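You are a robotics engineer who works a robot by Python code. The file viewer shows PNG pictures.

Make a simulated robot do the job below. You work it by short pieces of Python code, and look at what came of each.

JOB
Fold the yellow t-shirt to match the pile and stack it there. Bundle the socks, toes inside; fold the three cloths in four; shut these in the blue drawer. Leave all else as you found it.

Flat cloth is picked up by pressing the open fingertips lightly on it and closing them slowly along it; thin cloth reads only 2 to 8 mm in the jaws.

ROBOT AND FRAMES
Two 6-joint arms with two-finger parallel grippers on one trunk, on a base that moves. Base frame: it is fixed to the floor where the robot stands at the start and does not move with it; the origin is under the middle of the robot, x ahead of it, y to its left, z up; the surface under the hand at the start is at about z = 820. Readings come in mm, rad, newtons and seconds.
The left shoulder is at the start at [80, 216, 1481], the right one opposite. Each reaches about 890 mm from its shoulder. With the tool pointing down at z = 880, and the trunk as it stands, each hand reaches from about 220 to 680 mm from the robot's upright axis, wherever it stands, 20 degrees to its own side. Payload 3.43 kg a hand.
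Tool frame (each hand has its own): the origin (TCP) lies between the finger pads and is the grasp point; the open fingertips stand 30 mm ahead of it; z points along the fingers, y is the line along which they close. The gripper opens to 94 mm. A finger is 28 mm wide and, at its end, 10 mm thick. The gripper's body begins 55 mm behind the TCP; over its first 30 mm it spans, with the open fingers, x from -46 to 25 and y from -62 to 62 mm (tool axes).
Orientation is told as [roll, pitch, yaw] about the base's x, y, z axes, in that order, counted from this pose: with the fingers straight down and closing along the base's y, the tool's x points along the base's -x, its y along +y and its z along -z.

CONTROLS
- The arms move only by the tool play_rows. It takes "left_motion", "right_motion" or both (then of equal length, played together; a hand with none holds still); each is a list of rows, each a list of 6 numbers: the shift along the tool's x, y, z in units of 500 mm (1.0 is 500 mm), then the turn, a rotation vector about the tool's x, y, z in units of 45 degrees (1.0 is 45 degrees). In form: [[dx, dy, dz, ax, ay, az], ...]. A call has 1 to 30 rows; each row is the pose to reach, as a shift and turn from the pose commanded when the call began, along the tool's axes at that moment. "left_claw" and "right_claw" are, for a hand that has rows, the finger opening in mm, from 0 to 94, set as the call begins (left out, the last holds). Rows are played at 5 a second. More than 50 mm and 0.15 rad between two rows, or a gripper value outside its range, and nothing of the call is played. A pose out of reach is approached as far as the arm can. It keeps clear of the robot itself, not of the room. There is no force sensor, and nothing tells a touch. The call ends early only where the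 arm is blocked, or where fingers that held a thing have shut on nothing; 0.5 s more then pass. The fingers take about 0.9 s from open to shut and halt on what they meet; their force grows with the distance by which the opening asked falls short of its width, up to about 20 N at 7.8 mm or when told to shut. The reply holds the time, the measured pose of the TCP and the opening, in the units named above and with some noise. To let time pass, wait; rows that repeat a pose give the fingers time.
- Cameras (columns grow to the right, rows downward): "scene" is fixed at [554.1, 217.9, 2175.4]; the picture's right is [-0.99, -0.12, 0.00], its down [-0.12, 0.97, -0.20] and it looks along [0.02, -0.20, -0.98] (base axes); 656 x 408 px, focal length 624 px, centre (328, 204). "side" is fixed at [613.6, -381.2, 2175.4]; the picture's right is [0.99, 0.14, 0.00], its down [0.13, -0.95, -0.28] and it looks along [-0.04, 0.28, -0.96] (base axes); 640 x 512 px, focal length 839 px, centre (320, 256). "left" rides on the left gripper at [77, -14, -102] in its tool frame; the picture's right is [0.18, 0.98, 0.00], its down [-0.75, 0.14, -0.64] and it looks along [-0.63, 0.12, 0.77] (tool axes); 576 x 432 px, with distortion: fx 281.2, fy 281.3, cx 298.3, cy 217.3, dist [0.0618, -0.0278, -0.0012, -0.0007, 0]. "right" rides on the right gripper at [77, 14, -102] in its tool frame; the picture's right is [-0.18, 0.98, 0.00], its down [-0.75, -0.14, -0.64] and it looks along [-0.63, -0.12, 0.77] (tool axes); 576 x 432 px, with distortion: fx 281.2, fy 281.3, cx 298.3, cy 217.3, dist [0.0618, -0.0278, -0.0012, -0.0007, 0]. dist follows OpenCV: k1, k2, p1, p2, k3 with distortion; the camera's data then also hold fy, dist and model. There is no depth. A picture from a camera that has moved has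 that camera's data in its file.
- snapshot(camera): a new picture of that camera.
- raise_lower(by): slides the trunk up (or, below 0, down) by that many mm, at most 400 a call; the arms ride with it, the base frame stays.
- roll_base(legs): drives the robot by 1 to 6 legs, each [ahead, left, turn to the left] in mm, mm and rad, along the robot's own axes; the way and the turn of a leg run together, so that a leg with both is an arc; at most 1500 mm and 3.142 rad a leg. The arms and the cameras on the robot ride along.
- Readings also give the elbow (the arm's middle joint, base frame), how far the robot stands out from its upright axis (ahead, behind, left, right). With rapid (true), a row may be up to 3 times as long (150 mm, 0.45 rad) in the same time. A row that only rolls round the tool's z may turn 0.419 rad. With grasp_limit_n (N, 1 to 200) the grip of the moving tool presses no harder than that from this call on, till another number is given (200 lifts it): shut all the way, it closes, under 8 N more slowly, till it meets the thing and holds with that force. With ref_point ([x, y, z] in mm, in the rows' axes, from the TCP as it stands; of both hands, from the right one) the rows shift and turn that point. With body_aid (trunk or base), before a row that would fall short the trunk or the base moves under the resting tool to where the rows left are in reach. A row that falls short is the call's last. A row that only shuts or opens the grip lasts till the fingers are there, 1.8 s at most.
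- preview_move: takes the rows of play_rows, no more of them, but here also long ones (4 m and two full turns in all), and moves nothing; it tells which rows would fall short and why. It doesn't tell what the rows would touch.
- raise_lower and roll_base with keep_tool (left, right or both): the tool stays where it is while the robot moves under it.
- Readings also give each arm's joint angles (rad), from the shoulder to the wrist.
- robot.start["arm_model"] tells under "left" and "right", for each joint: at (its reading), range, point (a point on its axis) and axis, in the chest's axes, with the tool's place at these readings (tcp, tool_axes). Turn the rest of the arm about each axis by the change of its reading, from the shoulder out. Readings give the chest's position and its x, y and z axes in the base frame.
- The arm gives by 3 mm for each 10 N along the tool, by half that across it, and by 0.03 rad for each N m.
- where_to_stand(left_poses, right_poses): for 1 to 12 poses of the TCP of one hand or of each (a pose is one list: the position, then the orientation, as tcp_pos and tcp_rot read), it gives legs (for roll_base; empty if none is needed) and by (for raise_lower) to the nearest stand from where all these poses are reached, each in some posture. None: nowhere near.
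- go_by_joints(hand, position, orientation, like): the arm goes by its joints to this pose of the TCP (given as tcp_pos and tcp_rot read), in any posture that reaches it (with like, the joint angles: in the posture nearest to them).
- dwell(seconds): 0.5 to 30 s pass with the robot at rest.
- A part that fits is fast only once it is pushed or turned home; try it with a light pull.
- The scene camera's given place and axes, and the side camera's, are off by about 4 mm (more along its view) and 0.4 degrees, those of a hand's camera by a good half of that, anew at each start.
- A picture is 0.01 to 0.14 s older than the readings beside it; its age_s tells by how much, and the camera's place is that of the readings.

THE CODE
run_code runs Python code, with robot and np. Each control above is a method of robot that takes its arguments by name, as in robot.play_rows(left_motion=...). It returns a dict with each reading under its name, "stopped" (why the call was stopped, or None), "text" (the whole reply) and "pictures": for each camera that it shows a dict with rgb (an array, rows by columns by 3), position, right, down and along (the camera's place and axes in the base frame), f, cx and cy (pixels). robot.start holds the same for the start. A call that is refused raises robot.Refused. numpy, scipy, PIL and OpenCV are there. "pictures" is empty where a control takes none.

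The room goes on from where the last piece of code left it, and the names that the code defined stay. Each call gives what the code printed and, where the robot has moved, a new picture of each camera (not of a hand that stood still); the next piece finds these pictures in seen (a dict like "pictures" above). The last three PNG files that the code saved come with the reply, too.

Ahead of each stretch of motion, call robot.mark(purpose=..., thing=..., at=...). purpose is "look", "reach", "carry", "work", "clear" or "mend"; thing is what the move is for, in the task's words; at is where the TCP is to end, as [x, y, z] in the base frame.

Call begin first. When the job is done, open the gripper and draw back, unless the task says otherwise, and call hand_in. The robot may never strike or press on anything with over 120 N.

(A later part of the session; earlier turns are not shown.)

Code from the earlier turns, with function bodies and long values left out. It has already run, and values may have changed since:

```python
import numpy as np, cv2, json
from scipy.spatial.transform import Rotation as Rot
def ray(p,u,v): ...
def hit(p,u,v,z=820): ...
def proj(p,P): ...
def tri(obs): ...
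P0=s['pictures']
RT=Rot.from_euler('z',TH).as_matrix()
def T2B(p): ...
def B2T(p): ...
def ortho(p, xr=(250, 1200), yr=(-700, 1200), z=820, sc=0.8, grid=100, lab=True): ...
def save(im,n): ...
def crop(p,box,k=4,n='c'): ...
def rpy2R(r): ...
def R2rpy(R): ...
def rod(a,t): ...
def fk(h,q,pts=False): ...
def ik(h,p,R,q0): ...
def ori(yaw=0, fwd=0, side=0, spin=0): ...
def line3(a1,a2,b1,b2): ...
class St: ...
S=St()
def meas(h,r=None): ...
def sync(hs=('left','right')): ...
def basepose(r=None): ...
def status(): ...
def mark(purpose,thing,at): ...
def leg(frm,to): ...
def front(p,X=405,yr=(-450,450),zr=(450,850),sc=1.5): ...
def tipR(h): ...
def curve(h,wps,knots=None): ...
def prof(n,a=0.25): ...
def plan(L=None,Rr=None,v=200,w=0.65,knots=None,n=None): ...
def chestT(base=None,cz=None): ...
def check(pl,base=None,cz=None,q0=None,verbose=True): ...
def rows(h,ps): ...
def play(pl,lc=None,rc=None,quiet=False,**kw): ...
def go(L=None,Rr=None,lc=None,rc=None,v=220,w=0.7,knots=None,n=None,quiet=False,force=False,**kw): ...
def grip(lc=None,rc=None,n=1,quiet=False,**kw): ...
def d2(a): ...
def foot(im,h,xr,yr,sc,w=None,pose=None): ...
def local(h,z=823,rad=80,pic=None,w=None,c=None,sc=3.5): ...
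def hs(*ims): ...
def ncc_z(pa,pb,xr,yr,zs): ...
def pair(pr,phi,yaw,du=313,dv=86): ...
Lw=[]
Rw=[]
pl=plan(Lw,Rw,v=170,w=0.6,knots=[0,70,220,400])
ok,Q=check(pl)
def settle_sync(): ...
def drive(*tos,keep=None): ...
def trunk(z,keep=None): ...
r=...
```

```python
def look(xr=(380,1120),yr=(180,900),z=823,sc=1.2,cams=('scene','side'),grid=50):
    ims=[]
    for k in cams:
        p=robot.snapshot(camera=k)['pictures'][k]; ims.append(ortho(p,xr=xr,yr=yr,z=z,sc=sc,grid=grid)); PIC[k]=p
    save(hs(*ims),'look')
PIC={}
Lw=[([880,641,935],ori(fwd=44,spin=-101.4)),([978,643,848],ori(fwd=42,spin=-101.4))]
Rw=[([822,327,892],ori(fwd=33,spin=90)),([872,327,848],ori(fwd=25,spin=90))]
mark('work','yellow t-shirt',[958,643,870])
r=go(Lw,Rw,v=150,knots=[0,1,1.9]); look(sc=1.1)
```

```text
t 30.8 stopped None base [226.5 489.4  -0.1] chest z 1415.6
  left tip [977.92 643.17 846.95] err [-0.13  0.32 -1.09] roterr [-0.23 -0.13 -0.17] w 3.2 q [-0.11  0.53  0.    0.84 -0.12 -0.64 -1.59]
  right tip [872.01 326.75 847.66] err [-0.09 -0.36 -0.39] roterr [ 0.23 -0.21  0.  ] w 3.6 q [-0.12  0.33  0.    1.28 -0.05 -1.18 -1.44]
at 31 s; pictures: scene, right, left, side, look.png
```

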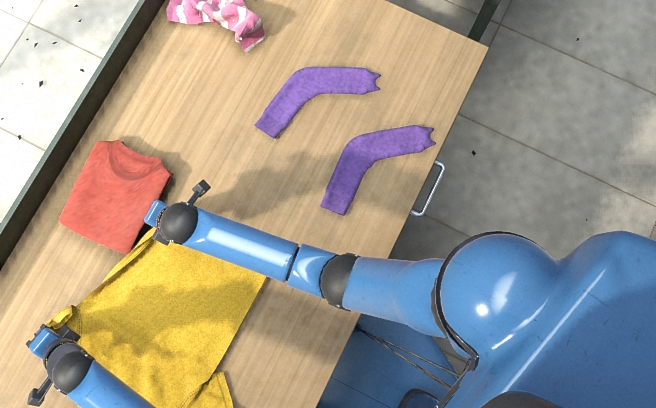

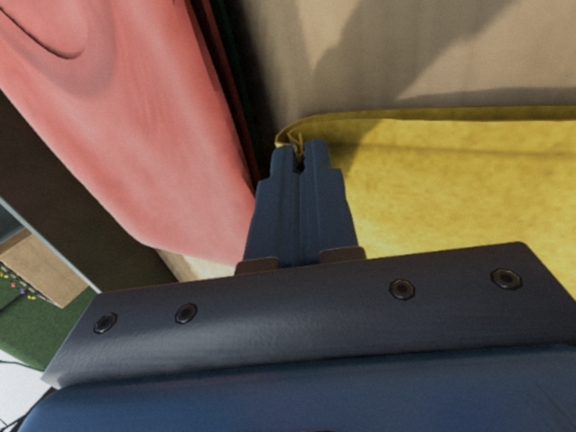

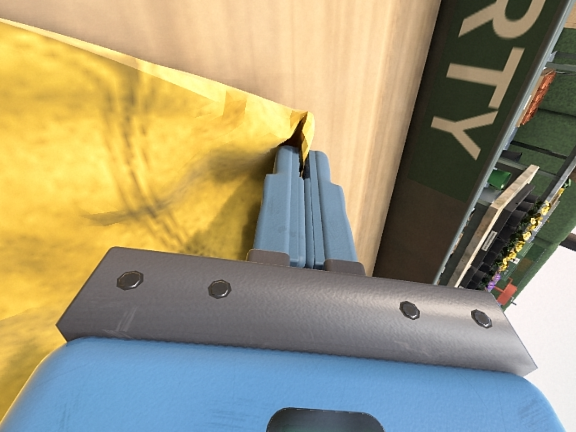

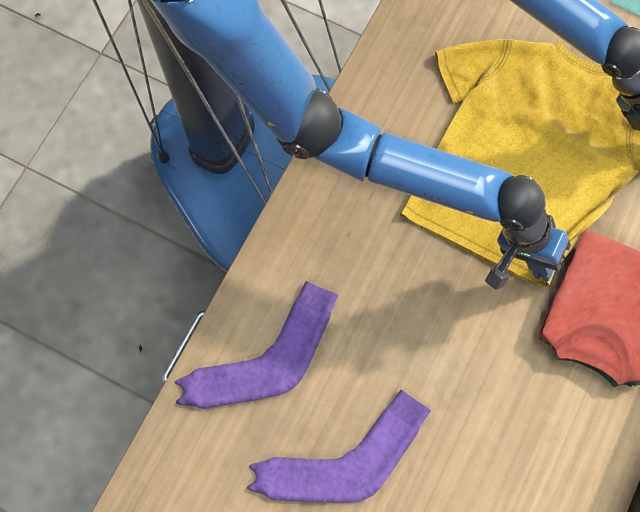

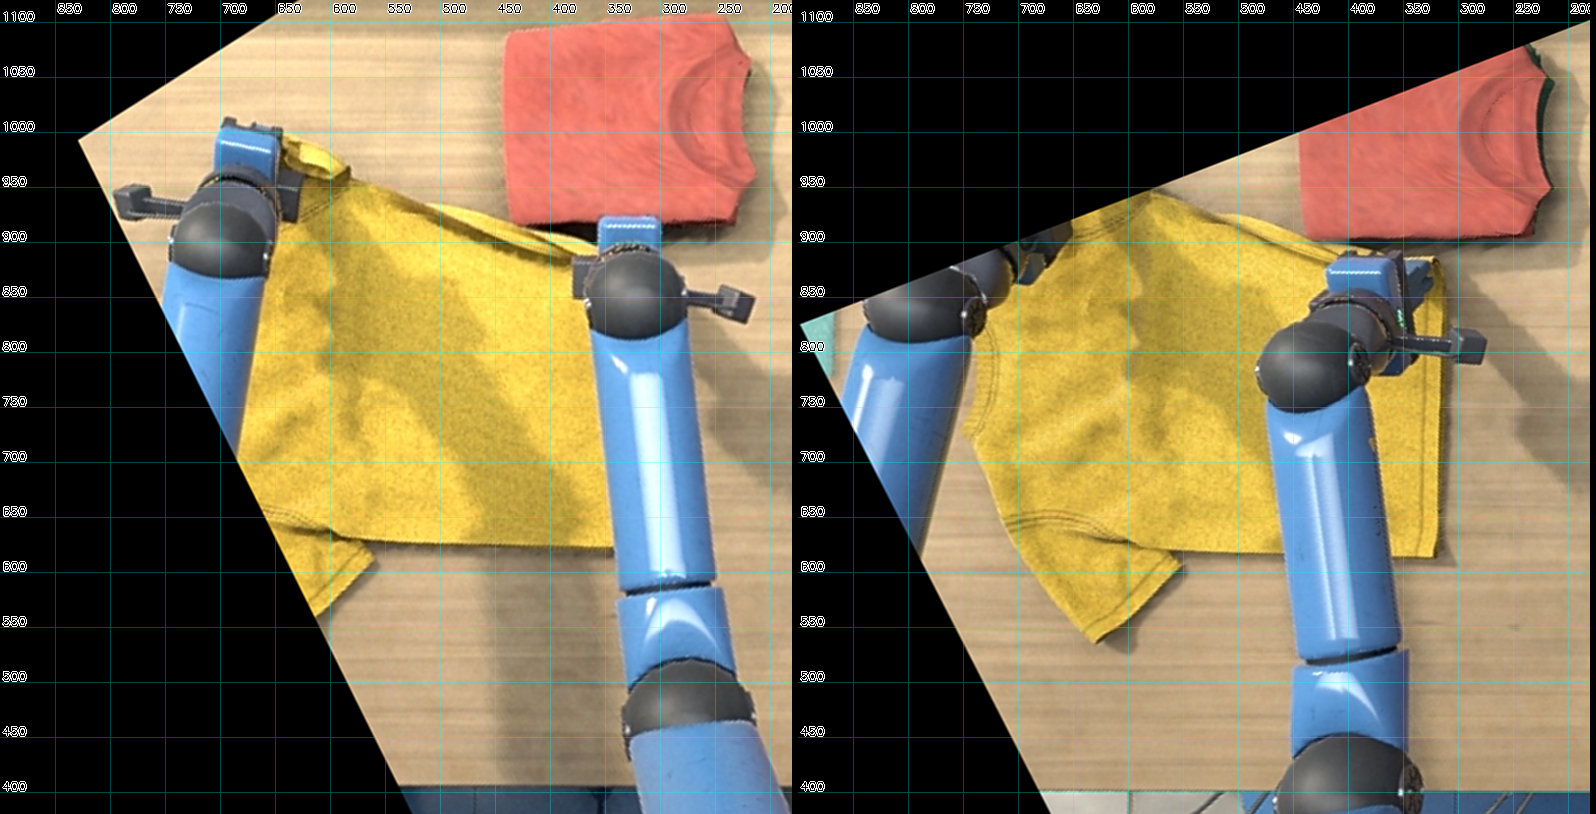

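```python
status()
BIAS={'scene':np.array([7,9,0.]),'side':np.array([0,4,0.])}
def fix(p,k):
    q=dict(p); q['position']=np.array(p['position'])-T2B(BIAS[k]); return q
def look(xr=(380,1120),yr=(180,900),z=823,sc=1.1,cams=('scene','side'),grid=50,name='look'):
    ims=[]
    for k in cams:
        p=robot.snapshot(camera=k)['pictures'][k]
        if k in BIAS: p=fix(p,k)
        ims.append(ortho(p,xr=xr,yr=yr,z=z,sc=sc,grid=grid)); PIC[k]=p
    save(hs(*ims),name)
sc0=fix(P0['scene'],'scene'); sd0=fix(P0['side'],'side')
for a,b in [((260,506),(1166,462)),((337,347),(1085,668)),((320,316),(1116,716)),((237,281),(1232,766))]:
    X,res=tri([(sc0,a[0]/2-.25,a[1]/2-.25),(sd0,b[0]/2-.25,b[1]/2-.25)]); print(B2T(X),np.round(res,1))
save(hs(ortho(sc0,(870,1130),(180,470),850,2.6,20),ortho(sd0,(870,1130),(180,470),850,2.6,20)),'pile')
pr=robot.snapshot(camera='right')['pictures']['right']
crop(pr,(0,0,300,300),3,'c1')
print(B2T(pr['position']))
```

```text
t 30.8 stopped None base [226.5 489.4  -0.1] chest z 1415.6
  left tip [977.92 643.17 846.95] err [-0.13  0.32 -1.09] roterr [-0.23 -0.13 -0.17] w 3.2 q [-0.11  0.53  0.    0.84 -0.12 -0.64 -1.59]
  right tip [872.01 326.75 847.66] err [-0.09 -0.36 -0.39] roterr [ 0.23 -0.21  0.  ] w 3.6 q [-0.12  0.33  0.    1.28 -0.05 -1.18 -1.44]
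[898.06 420.33 846.61] [0.5 0.5]
[907.76 229.8  847.94] [1.8 1.8]
[945.35 206.79 840.81] [0.9 0.9]
[1044.17  212.17  844.2 ] [3.4 3.4]
[802.5  250.83 960.3 ]
at 31 s; pictures: pile.png, c1.png
```

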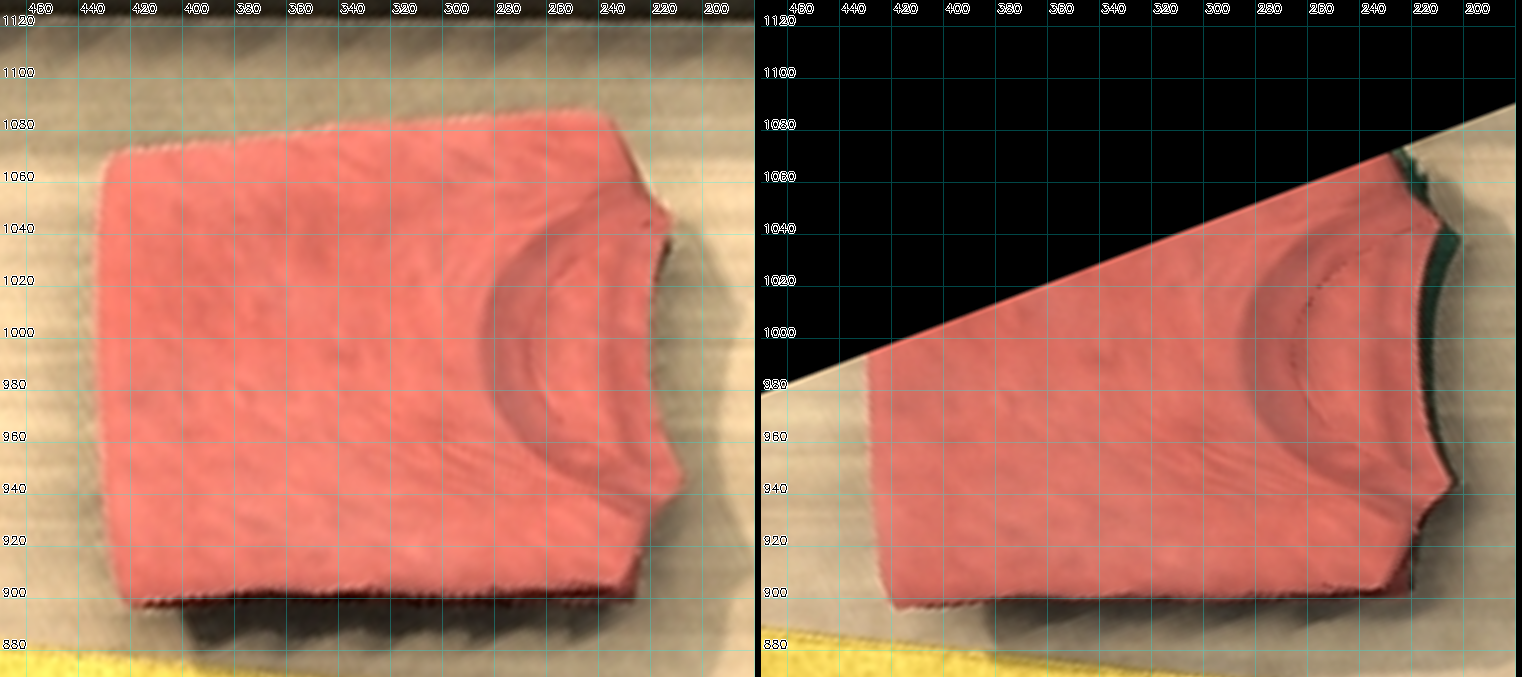

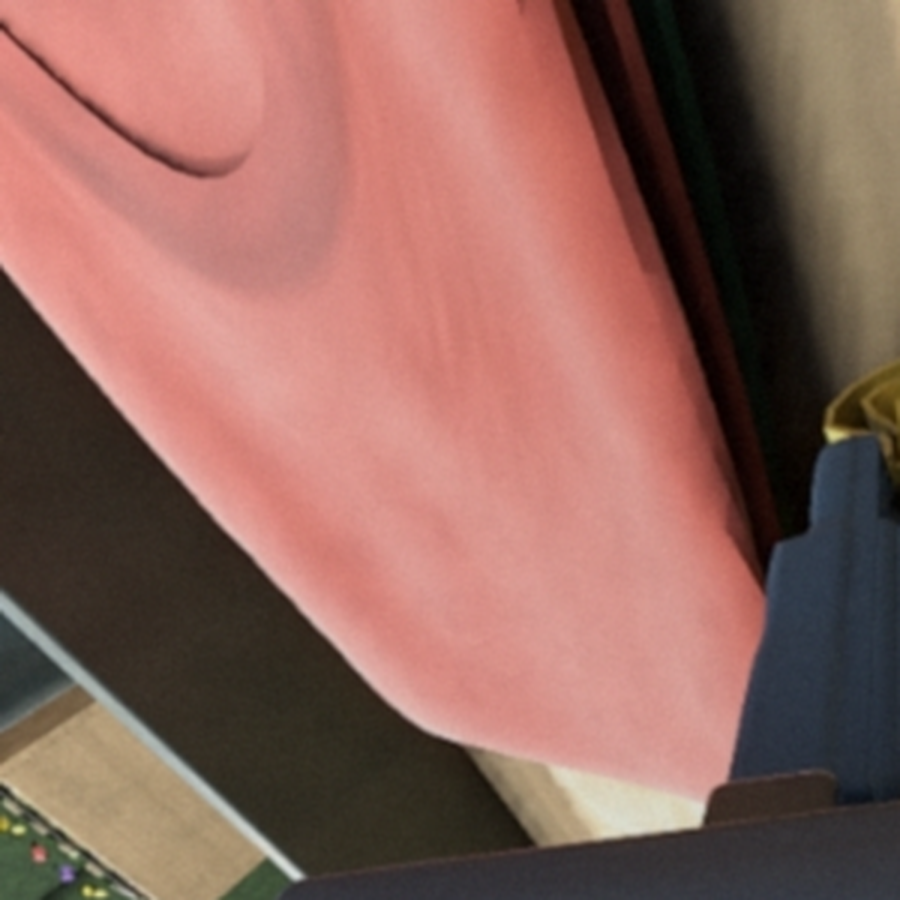

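```python
Lw=[([940,642,897],ori(fwd=36,spin=-101.4)),([870,641,918],ori(fwd=26,spin=-101.4)),([795,641,888],ori(fwd=13,spin=-101.4)),([757,641,834],ori(fwd=4,spin=-101.4))]
Rw=[([867,327,851],ori(fwd=20,spin=90)),([857,327,850],ori(fwd=14,spin=90)),([847,327,843],ori(fwd=7,spin=90)),([841,327,832],ori(fwd=2,spin=90))]
mark('work','yellow t-shirt',[755,641,864])
r=go(Lw,Rw,v=140,knots=[0,62,135,215,282]); look()
```

```text
t 33.8 stopped None base [226.5 489.4  -0.1] chest z 1415.6
  left tip [756.94 641.33 833.18] err [-0.09  0.43 -0.83] roterr [-0.17 -0.06 -0.22] w 3.2 q [-0.13  0.23  0.    1.44 -0.01 -1.6  -1.64]
  right tip [841.55 326.68 831.02] err [ 0.49 -0.26 -0.98] roterr [-0.11 -0.12  0.  ] w 3.6 q [-0.11  0.54  0.    0.97 -0.01 -1.47 -1.46]
at 34 s; pictures: scene, right, left, side, look.png
```

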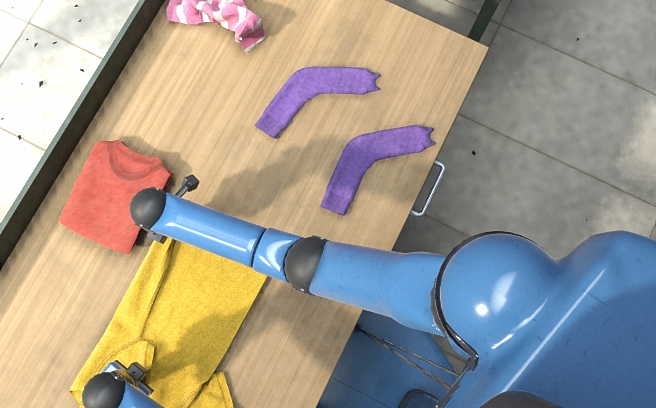

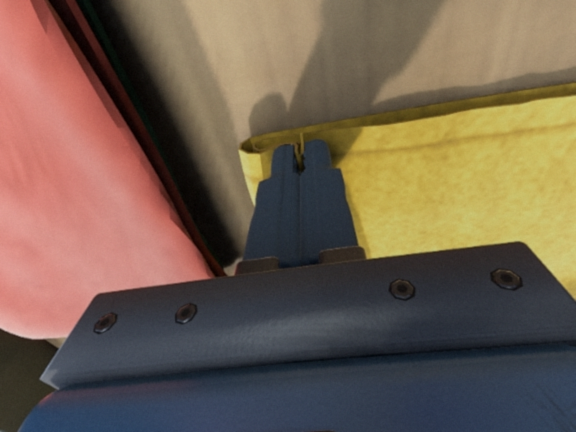

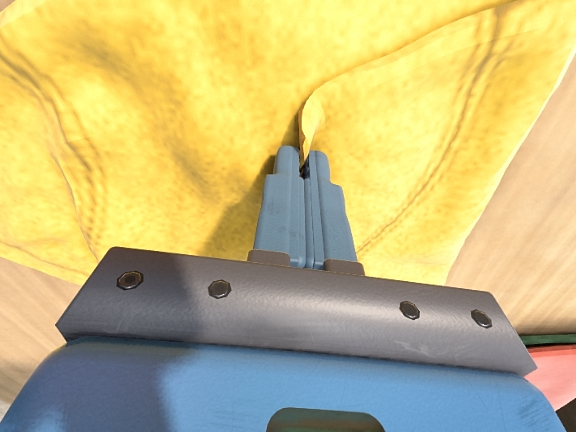

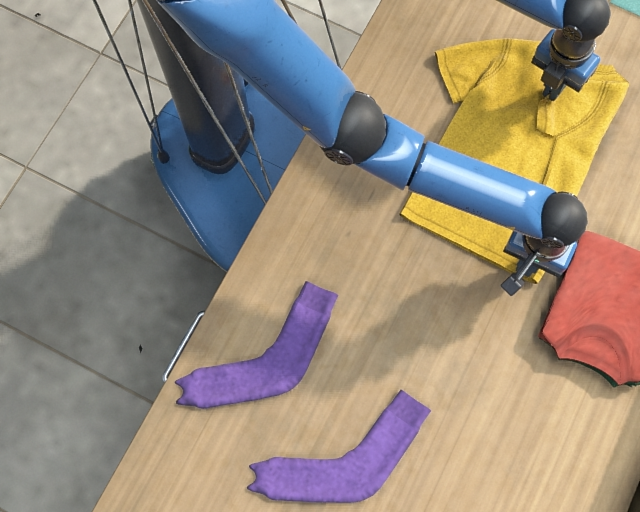

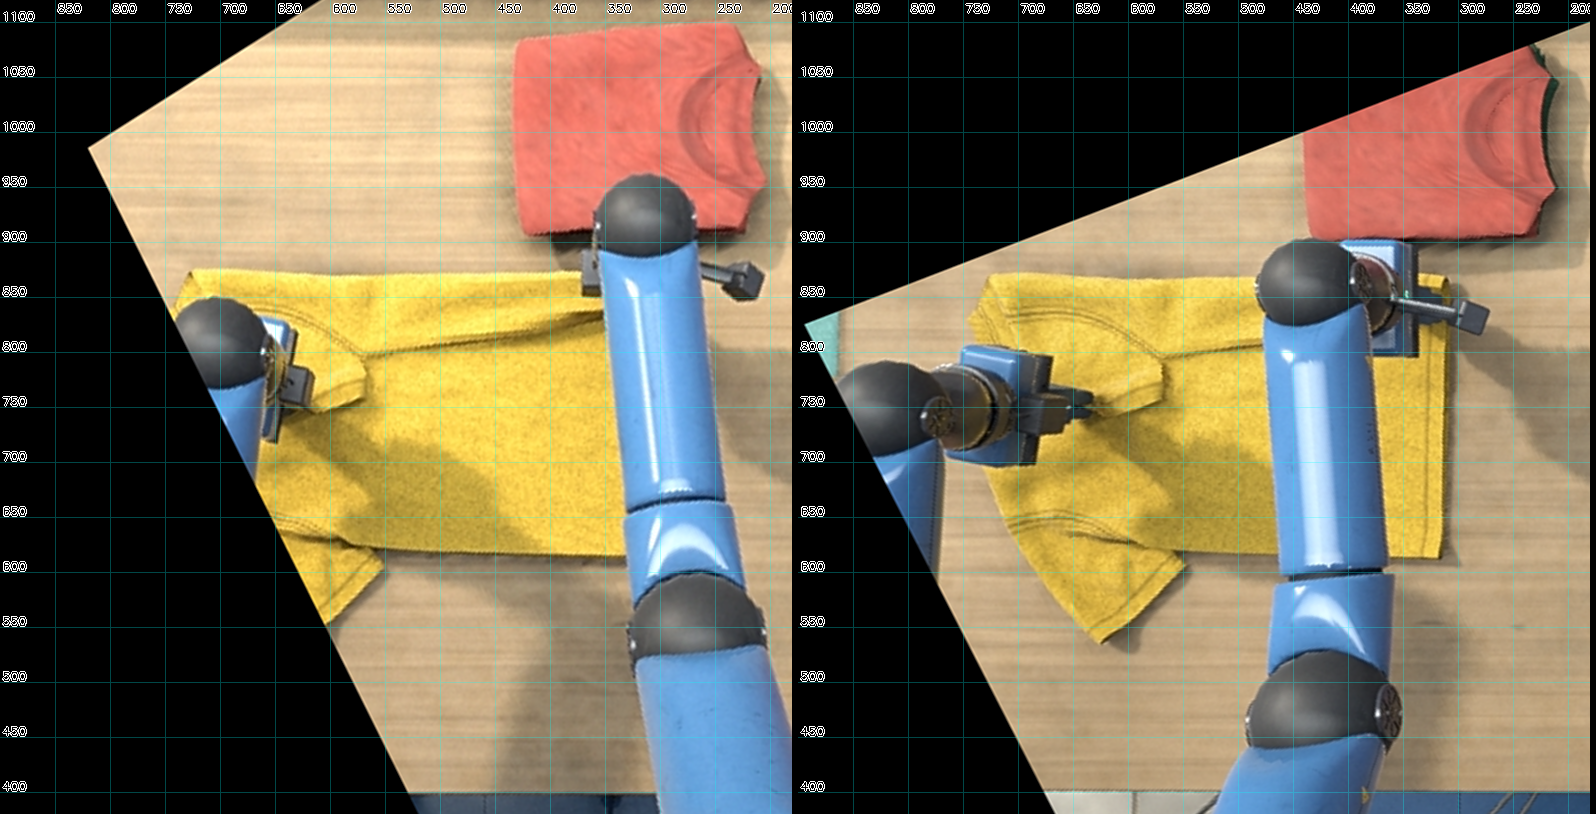

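```python
mark('clear','yellow t-shirt',[735,641,865])
r=go([([737,644,834],ori(fwd=2,spin=-101.4))],[([821,327,832],ori(fwd=1,spin=90))],lc=40,rc=40,n=2,quiet=True)
H=np.array([614,315.]); Sl=np.array([535,622.])
gH=H+np.array([16,17]); gS=Sl+20*d2(-5)
RH=ori(spin=90); RS=ori(spin=-92)
mark('reach','yellow t-shirt',[*gS,895])
r=go([([725,643,868],ori(spin=-100)),([640,632,885],ori(spin=-96)),([*gS,865],RS)],[([810,327,866],RH),([720,329,885],RH),([*gH,865],RH)],v=220,knots=[0,40,125,215]); look()
```

```text
t 36.8 stopped None base [226.5 489.4  -0.1] chest z 1415.6
  left tip [554.77 620.75 864.1 ] err [-0.3   0.44 -0.9 ] roterr [ 0.1  -0.29  0.09] w 40.0 q [-0.31 -0.25  0.    2.08 -0.   -1.82 -1.29]
  right tip [629.79 331.78 864.9 ] err [-0.27 -0.22 -0.1 ] roterr [ 0.   -0.11  0.  ] w 39.6 q [-0.19 -0.06  0.    1.9   0.   -1.84 -1.38]
at 37 s; pictures: scene, right, left, side, look.png
```

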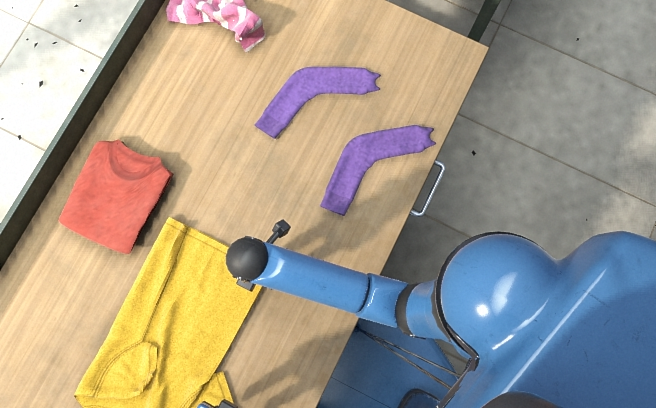

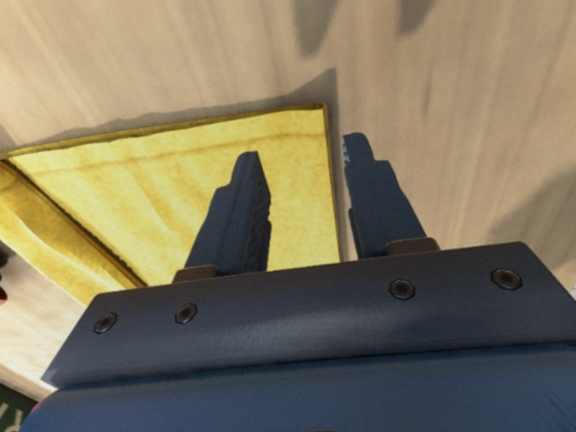

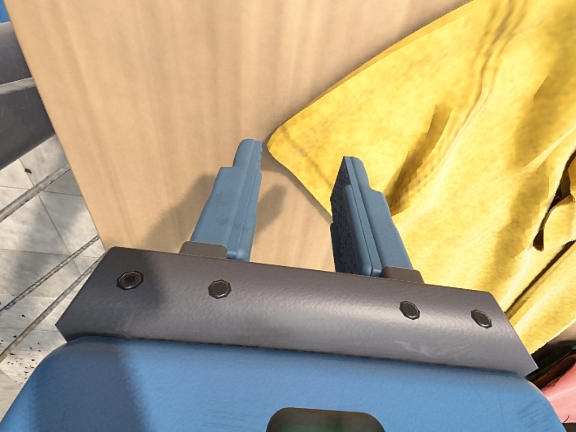

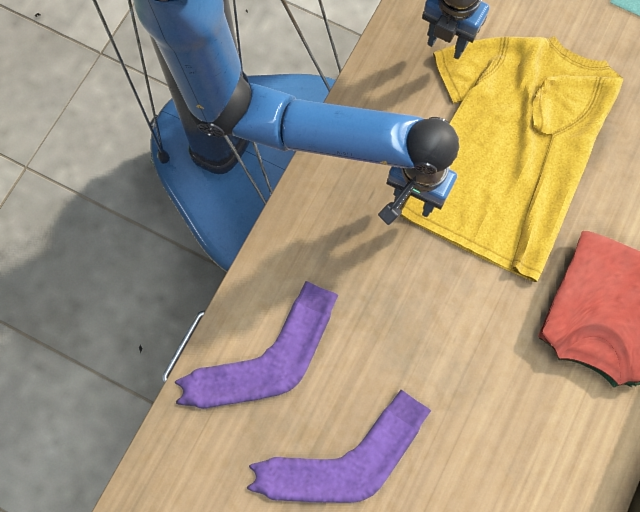

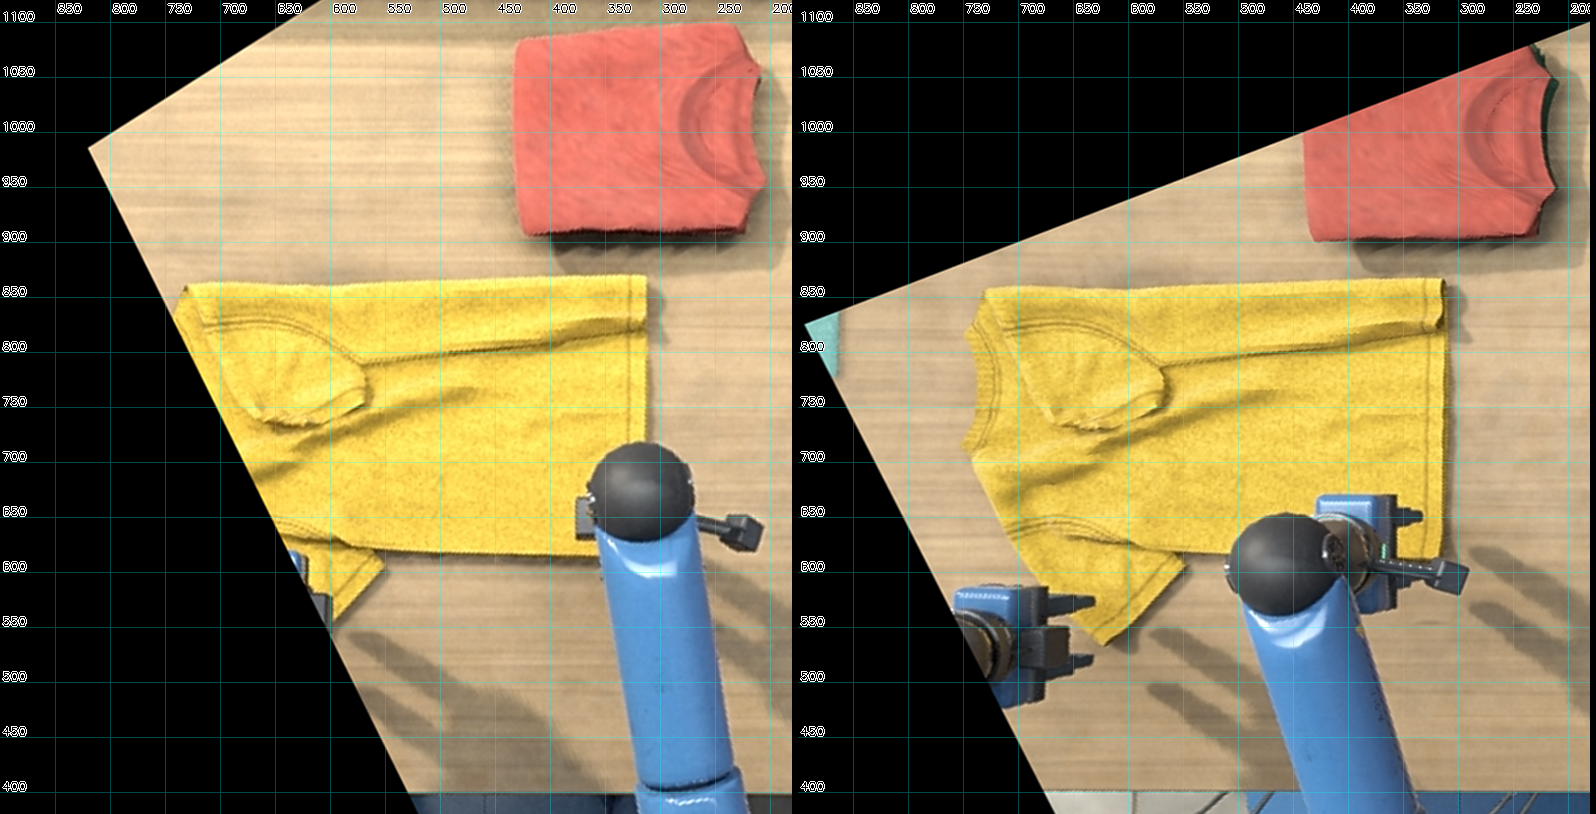

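```python
save(hs(local('left',pic=seen['left'],w=36,z=824),local('right',pic=seen['right'],w=36,z=824)),'loc')
```

```text
at 37 s; pictures: loc.png
```

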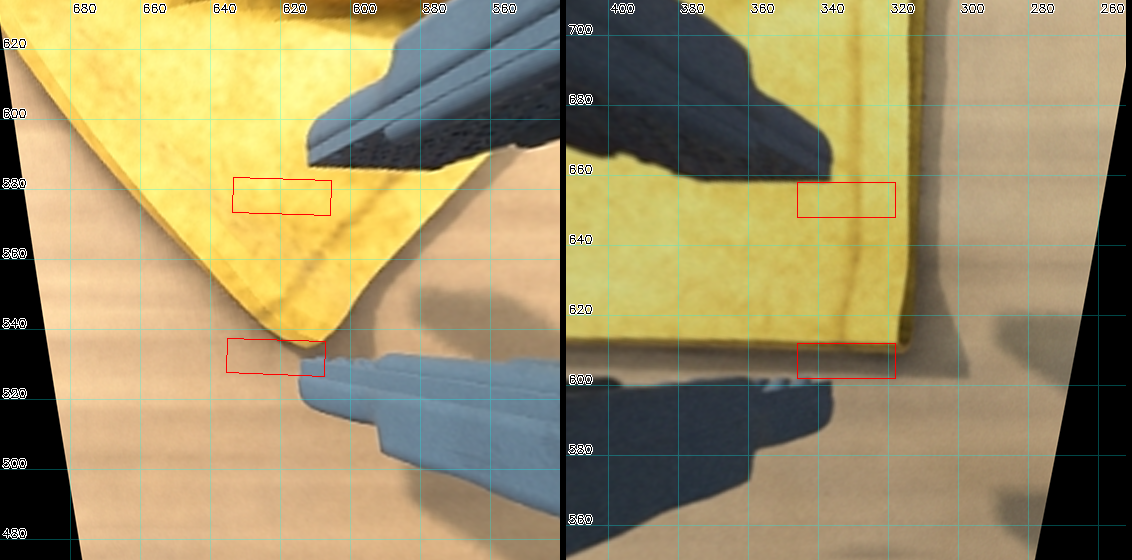

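```python
gH=np.array([633.5,331.]); gS=np.array([559.5,617.])
mark('reach','yellow t-shirt',[*gS,851])
r=go([([*gS,821.5],RS)],[([*gH,821.5],RH)],lc=36,rc=36,v=75)
mark('work','yellow t-shirt',[*gS,851])
r=grip(0,0,n=1,grasp_limit_n=7); look()
```

```text
t 37.9 stopped None base [226.5 489.4  -0.1] chest z 1415.9
  left tip [558.91 617.47 823.  ] err [-0.59  0.53  1.5 ] roterr [-0.11  0.    0.2 ] w 36.0 q [-0.32 -0.24  0.    1.94  0.   -1.7  -1.28]
  right tip [633.28 330.48 822.5 ] err [-0.37 -0.46  1.  ] roterr [-0.11 -0.29  0.  ] w 36.0 q [-0.18 -0.06  0.    1.76 -0.   -1.7  -1.39]
t 41.3 stopped None base [226.5 489.4  -0.1] chest z 1415.6
  left tip [559.93 616.97 823.  ] err [ 0.37 -0.09  1.5 ] roterr [ 0.11 -0.12 -0.2 ] w 3.2 q [-0.32 -0.24  0.    1.94 -0.   -1.7  -1.29]
  right tip [633.62 330.95 822.5 ] err [-0.09 -0.05  1.  ] roterr [ 0.  -0.4  0. ] w 4.4 q [-0.18 -0.06  0.    1.77 -0.   -1.7  -1.39]
at 41 s; pictures: scene, right, left, side, look.png
```

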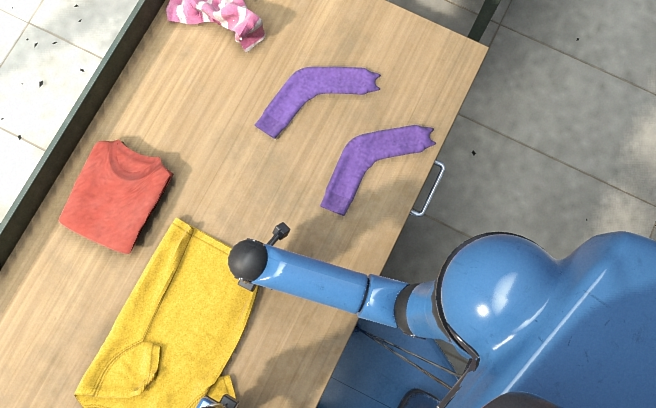

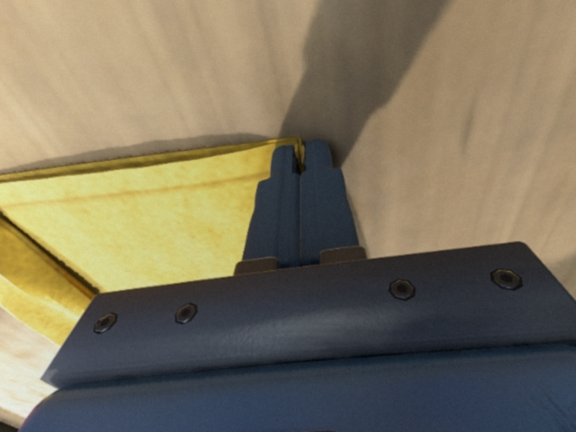

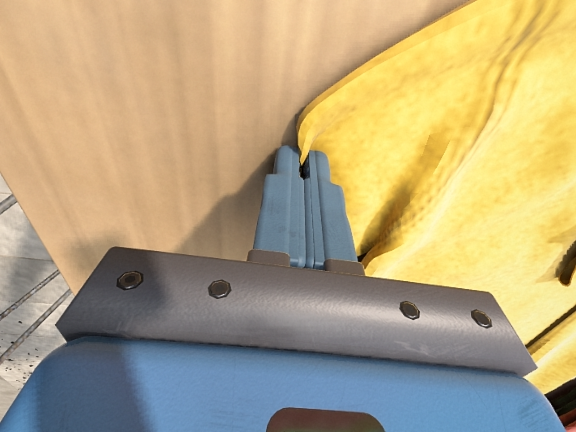

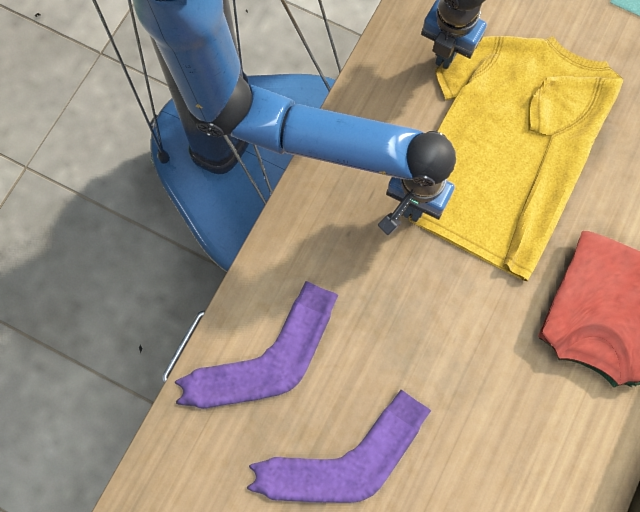

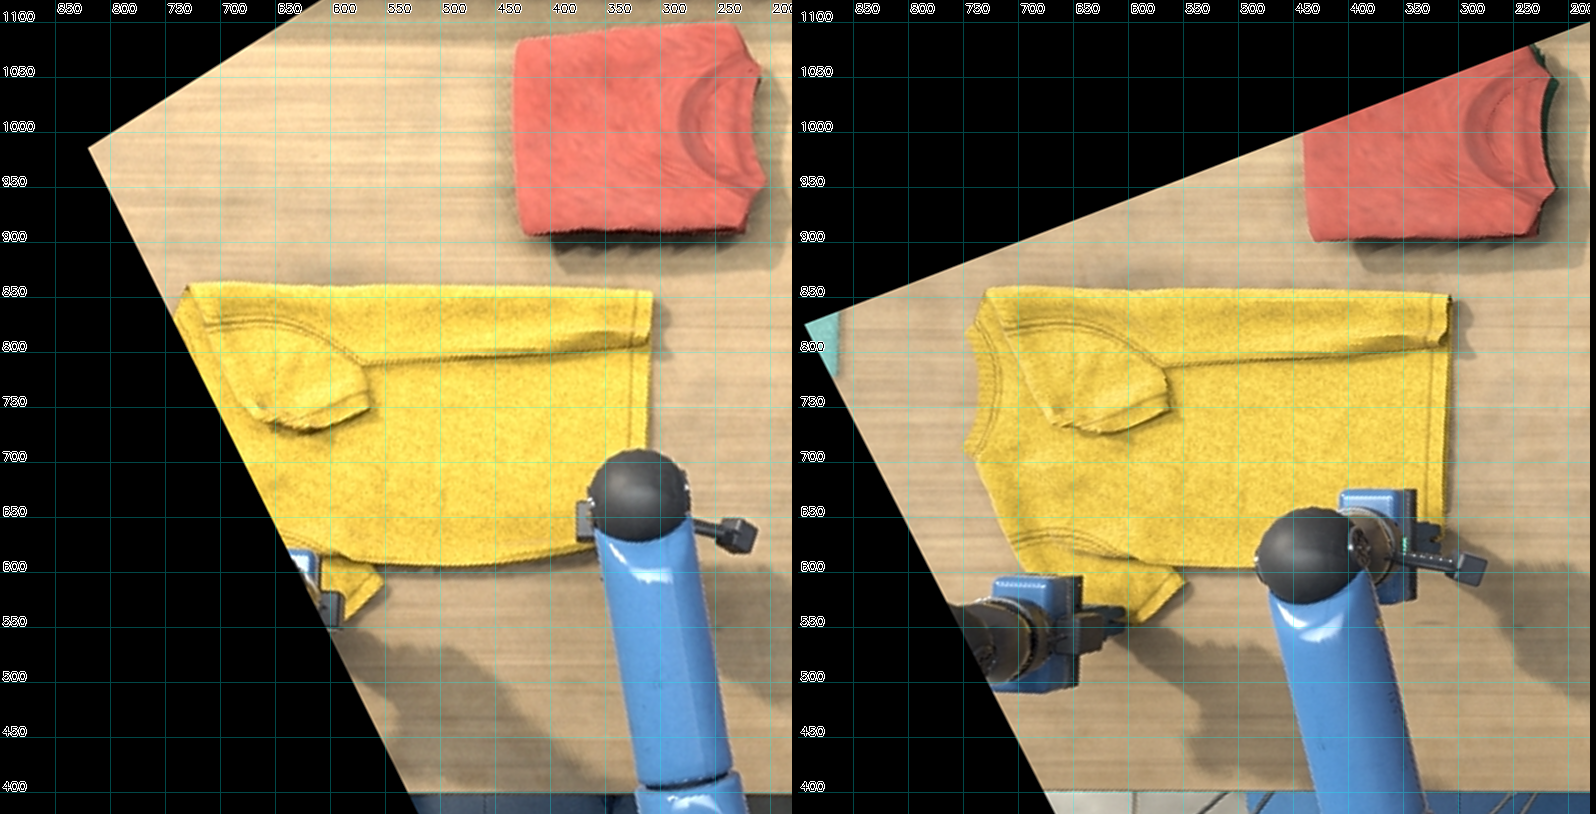

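```python
Lw=[([592,630,885],ori(fwd=4,spin=-92)),([673,640,926],ori(fwd=3,spin=-89)),([757,642,897],ori(fwd=-6,spin=-85)),([799,642,838],ori(fwd=-18,spin=-82))]
Rw=[([645,331,846],ori(fwd=0,spin=90)),([673,330,854],ori(fwd=-4,spin=90)),([698,329,847],ori(fwd=-10,spin=90)),([710,329,834],ori(fwd=-16,spin=90))]
mark('work','yellow t-shirt',[808,642,866])
r=go(Lw,Rw,v=140,knots=[0,70,160,248,320],lc=0,rc=0,grasp_limit_n=200); look()
```

```text
t 45.2 stopped None base [226.5 489.4  -0.1] chest z 1415.6
  left tip [799.58 642.29 837.66] err [ 0.55  0.43 -0.33] roterr [-0.28 -0.05 -0.01] w 2.8 q [-0.1   0.73  0.    0.61  0.04 -1.65 -1.33]
  right tip [709.96 328.86 833.22] err [-0.19 -0.19 -0.74] roterr [ 0.11 -0.3   0.12] w 3.6 q [-0.13  0.34  0.    1.27  0.04 -1.88 -1.44]
at 45 s; pictures: scene, right, left, side, look.png
```

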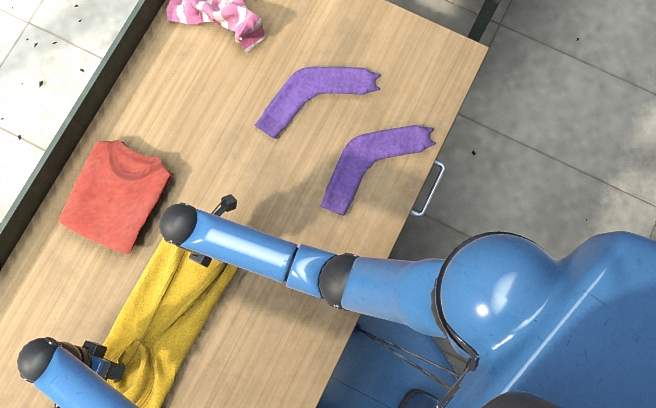

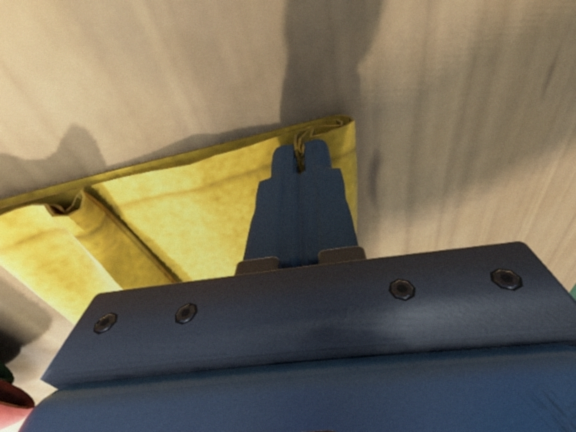

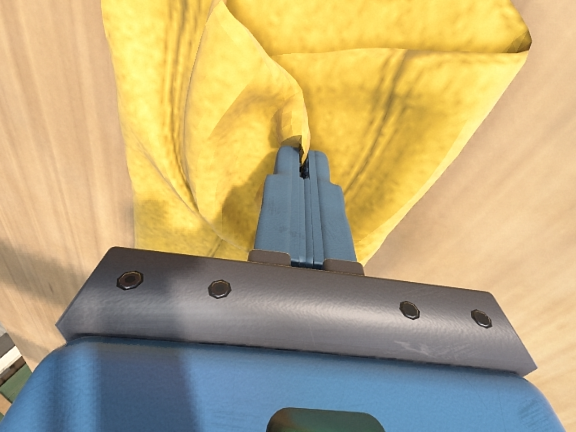

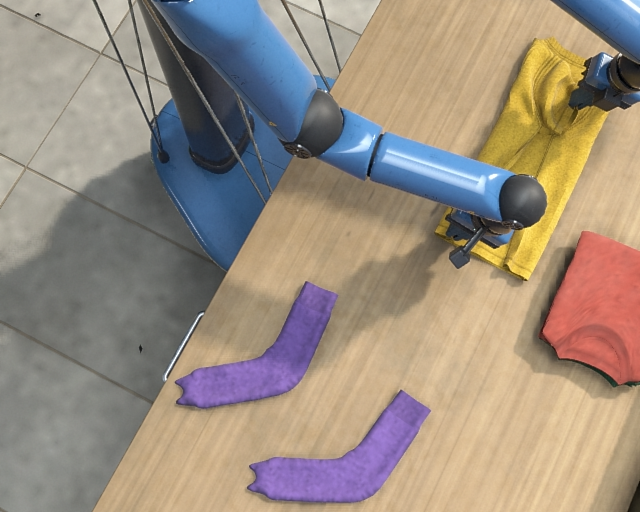

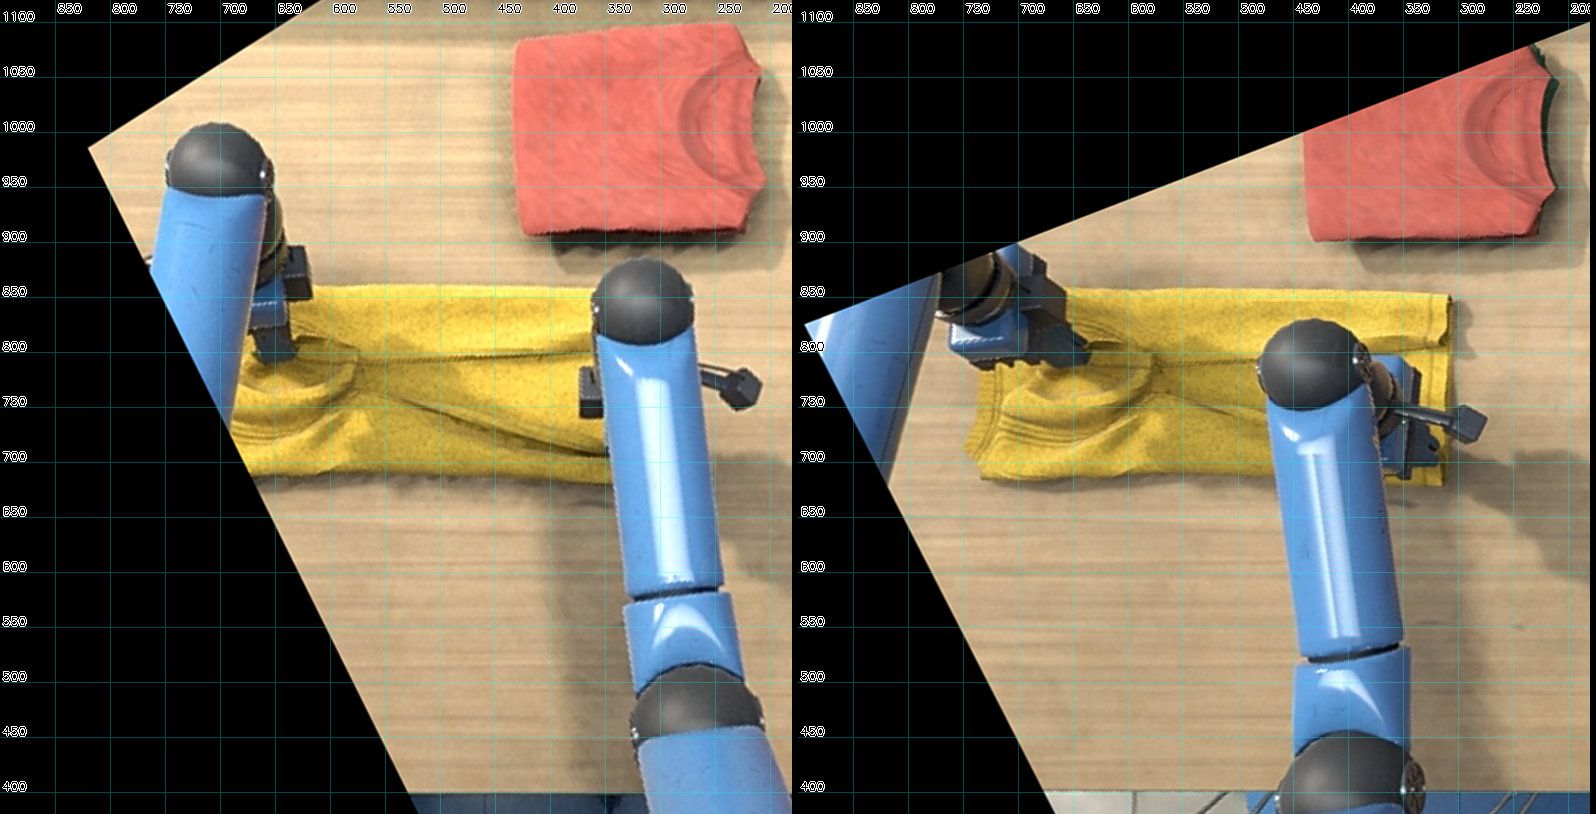

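```python
def segd(a,b,c,d):
    t=np.linspace(0,1,14)[:,None]; A=a+(b-a)*t; Bq=c+(d-c)*t
    return np.linalg.norm(A[:,None]-Bq[None],axis=-1).min()
def caps(h,q):
    p,R,o=fk(h,q,True); x,y,z=R.T; sg=-1 if h=='left' else 1
    return [('up',o[1],o[3],62),('fore',o[3],o[5],44),('wrist',o[5],o[5]+1e-3,50),('hand',o[5],p-90*z,46),('body',p-70*z-45*y-10*x,p-70*z+45*y-10*x,36),('cam',p-102*z+77*x+sg*14*y,p-125*z+92*x+sg*14*y,24),('fing',p-50*z,p+25*z,18)]
def clear(ql,qr):
    return min((segd(a[1],a[2],b[1],b[2])-a[3]-b[3],a[0],b[0]) for a in caps('left',ql) for b in caps('right',qr))
def solve(h,tip,R,base,cz):
    c,Rc=chestT(base,cz); p=Rc.T@(np.array(tip,float)-30*R[:,2]-c); Rl=Rc.T@R; best=None
    for q6 in (0,-2.2,2.2):
        q,e=ik(h,p,Rl,[np.arctan2(p[1]-(216 if h=='left' else -216),p[0]-80)*(1 if h=='left' else -1),0.3,0,1.3,0,-1.4,q6])
        if best is None or e<best[1]-0.01: best=(q,e)
        if e<0.1: break
    return best
def test(tl,Rl,tr,Rr_,base,cz):
    ql,el=solve('left',tl,Rl,base,cz); qr,er=solve('right',tr,Rr_,base,cz); c=clear(ql,qr)
    return f'eL {el:.0f} eR {er:.0f} clr {c[0]:.0f} {c[1]}/{c[2]} elb {ql[3]:.2f} {qr[3]:.2f} j5 {ql[5]:.2f} {qr[5]:.2f} j6 {ql[6]:.2f} {qr[6]:.2f}'
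for base in [(225,620,-15),(225,700,-15),(220,700,-25),(220,780,-25),(210,800,-35)]:
    for cz in (1415,1470):
        for fl,fr in ((0,0),(0,12)):
            print(base,cz,fl,fr,test([841,703,824],ori(fwd=fl,spin=180),[700,707,824],ori(fwd=fr,spin=0),base,cz))
```

```text
(225, 620, -15) 1415 0 0 eL 0 eR 0 clr -62 fore/wrist elb 1.16 0.77 j5 -1.57 -1.41 j6 -2.93 0.61
(225, 620, -15) 1415 0 12 eL 0 eR 0 clr -47 fore/wrist elb 1.16 1.03 j5 -1.57 -1.35 j6 -2.93 0.68
(225, 620, -15) 1470 0 0 eL 0 eR 4 clr -40 fore/wrist elb 0.91 0.22 j5 -1.37 -1.03 j6 -2.93 0.61
(225, 620, -15) 1470 0 12 eL 0 eR 0 clr -21 fore/wrist elb 0.91 0.74 j5 -1.37 -1.12 j6 -2.93 0.71
(225, 700, -15) 1415 0 0 eL 0 eR 0 clr -42 fore/wrist elb 1.03 1.07 j5 -1.52 -1.53 j6 -2.78 0.48
(225, 700, -15) 1415 0 12 eL 0 eR 0 clr -21 fore/wrist elb 1.03 1.27 j5 -1.52 -1.41 j6 -2.78 0.53
(225, 700, -15) 1470 0 0 eL 0 eR 0 clr -25 fore/wrist elb 0.74 0.79 j5 -1.29 -1.32 j6 -2.78 0.48
(225, 700, -15) 1470 0 12 eL 0 eR 0 clr 4 fore/wrist elb 0.74 1.04 j5 -1.29 -1.22 j6 -2.78 0.56
(220, 700, -25) 1415 0 0 eL 0 eR 0 clr -48 fore/wrist elb 1.21 0.78 j5 -1.59 -1.42 j6 -2.81 0.44
(220, 700, -25) 1415 0 12 eL 0 eR 0 clr -31 fore/wrist elb 1.21 1.07 j5 -1.59 -1.34 j6 -2.81 0.50
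(220, 700, -25) 1470 0 0 eL 0 eR 3 clr -34 fore/wrist elb 0.98 0.22 j5 -1.39 -1.03 j6 -2.81 0.44
(220, 700, -25) 1470 0 12 eL 0 eR 0 clr -12 fore/wrist elb 0.98 0.78 j5 -1.39 -1.12 j6 -2.81 0.52
(220, 780, -25) 1415 0 0 eL 0 eR 0 clr -29 fore/wrist elb 1.04 1.00 j5 -1.52 -1.51 j6 -2.66 0.30
(220, 780, -25) 1415 0 12 eL 0 eR 0 clr -3 fore/wrist elb 1.04 1.23 j5 -1.52 -1.38 j6 -2.66 0.34
(220, 780, -25) 1470 0 0 eL 0 eR 0 clr -16 fore/wrist elb 0.75 0.69 j5 -1.30 -1.27 j6 -2.66 0.30
(220, 780, -25) 1470 0 12 eL 0 eR 0 clr 15 fore/wrist elb 0.75 1.00 j5 -1.30 -1.19 j6 -2.66 0.35
(210, 800, -35) 1415 0 0 eL 0 eR 0 clr -31 fore/wrist elb 1.15 0.67 j5 -1.56 -1.36 j6 -2.67 0.23
(210, 800, -35) 1415 0 12 eL 0 eR 0 clr -6 fore/wrist elb 1.15 1.02 j5 -1.56 -1.30 j6 -2.67 0.26
(210, 800, -35) 1470 0 0 eL 0 eR 11 clr -13 fore/wrist elb 0.90 0.22 j5 -1.36 -1.02 j6 -2.67 0.23
(210, 800, -35) 1470 0 12 eL 0 eR 0 clr 10 fore/wrist elb 0.90 0.72 j5 -1.36 -1.07 j6 -2.67 0.28
at 45 s; pictures: none, as the robot has not moved
```

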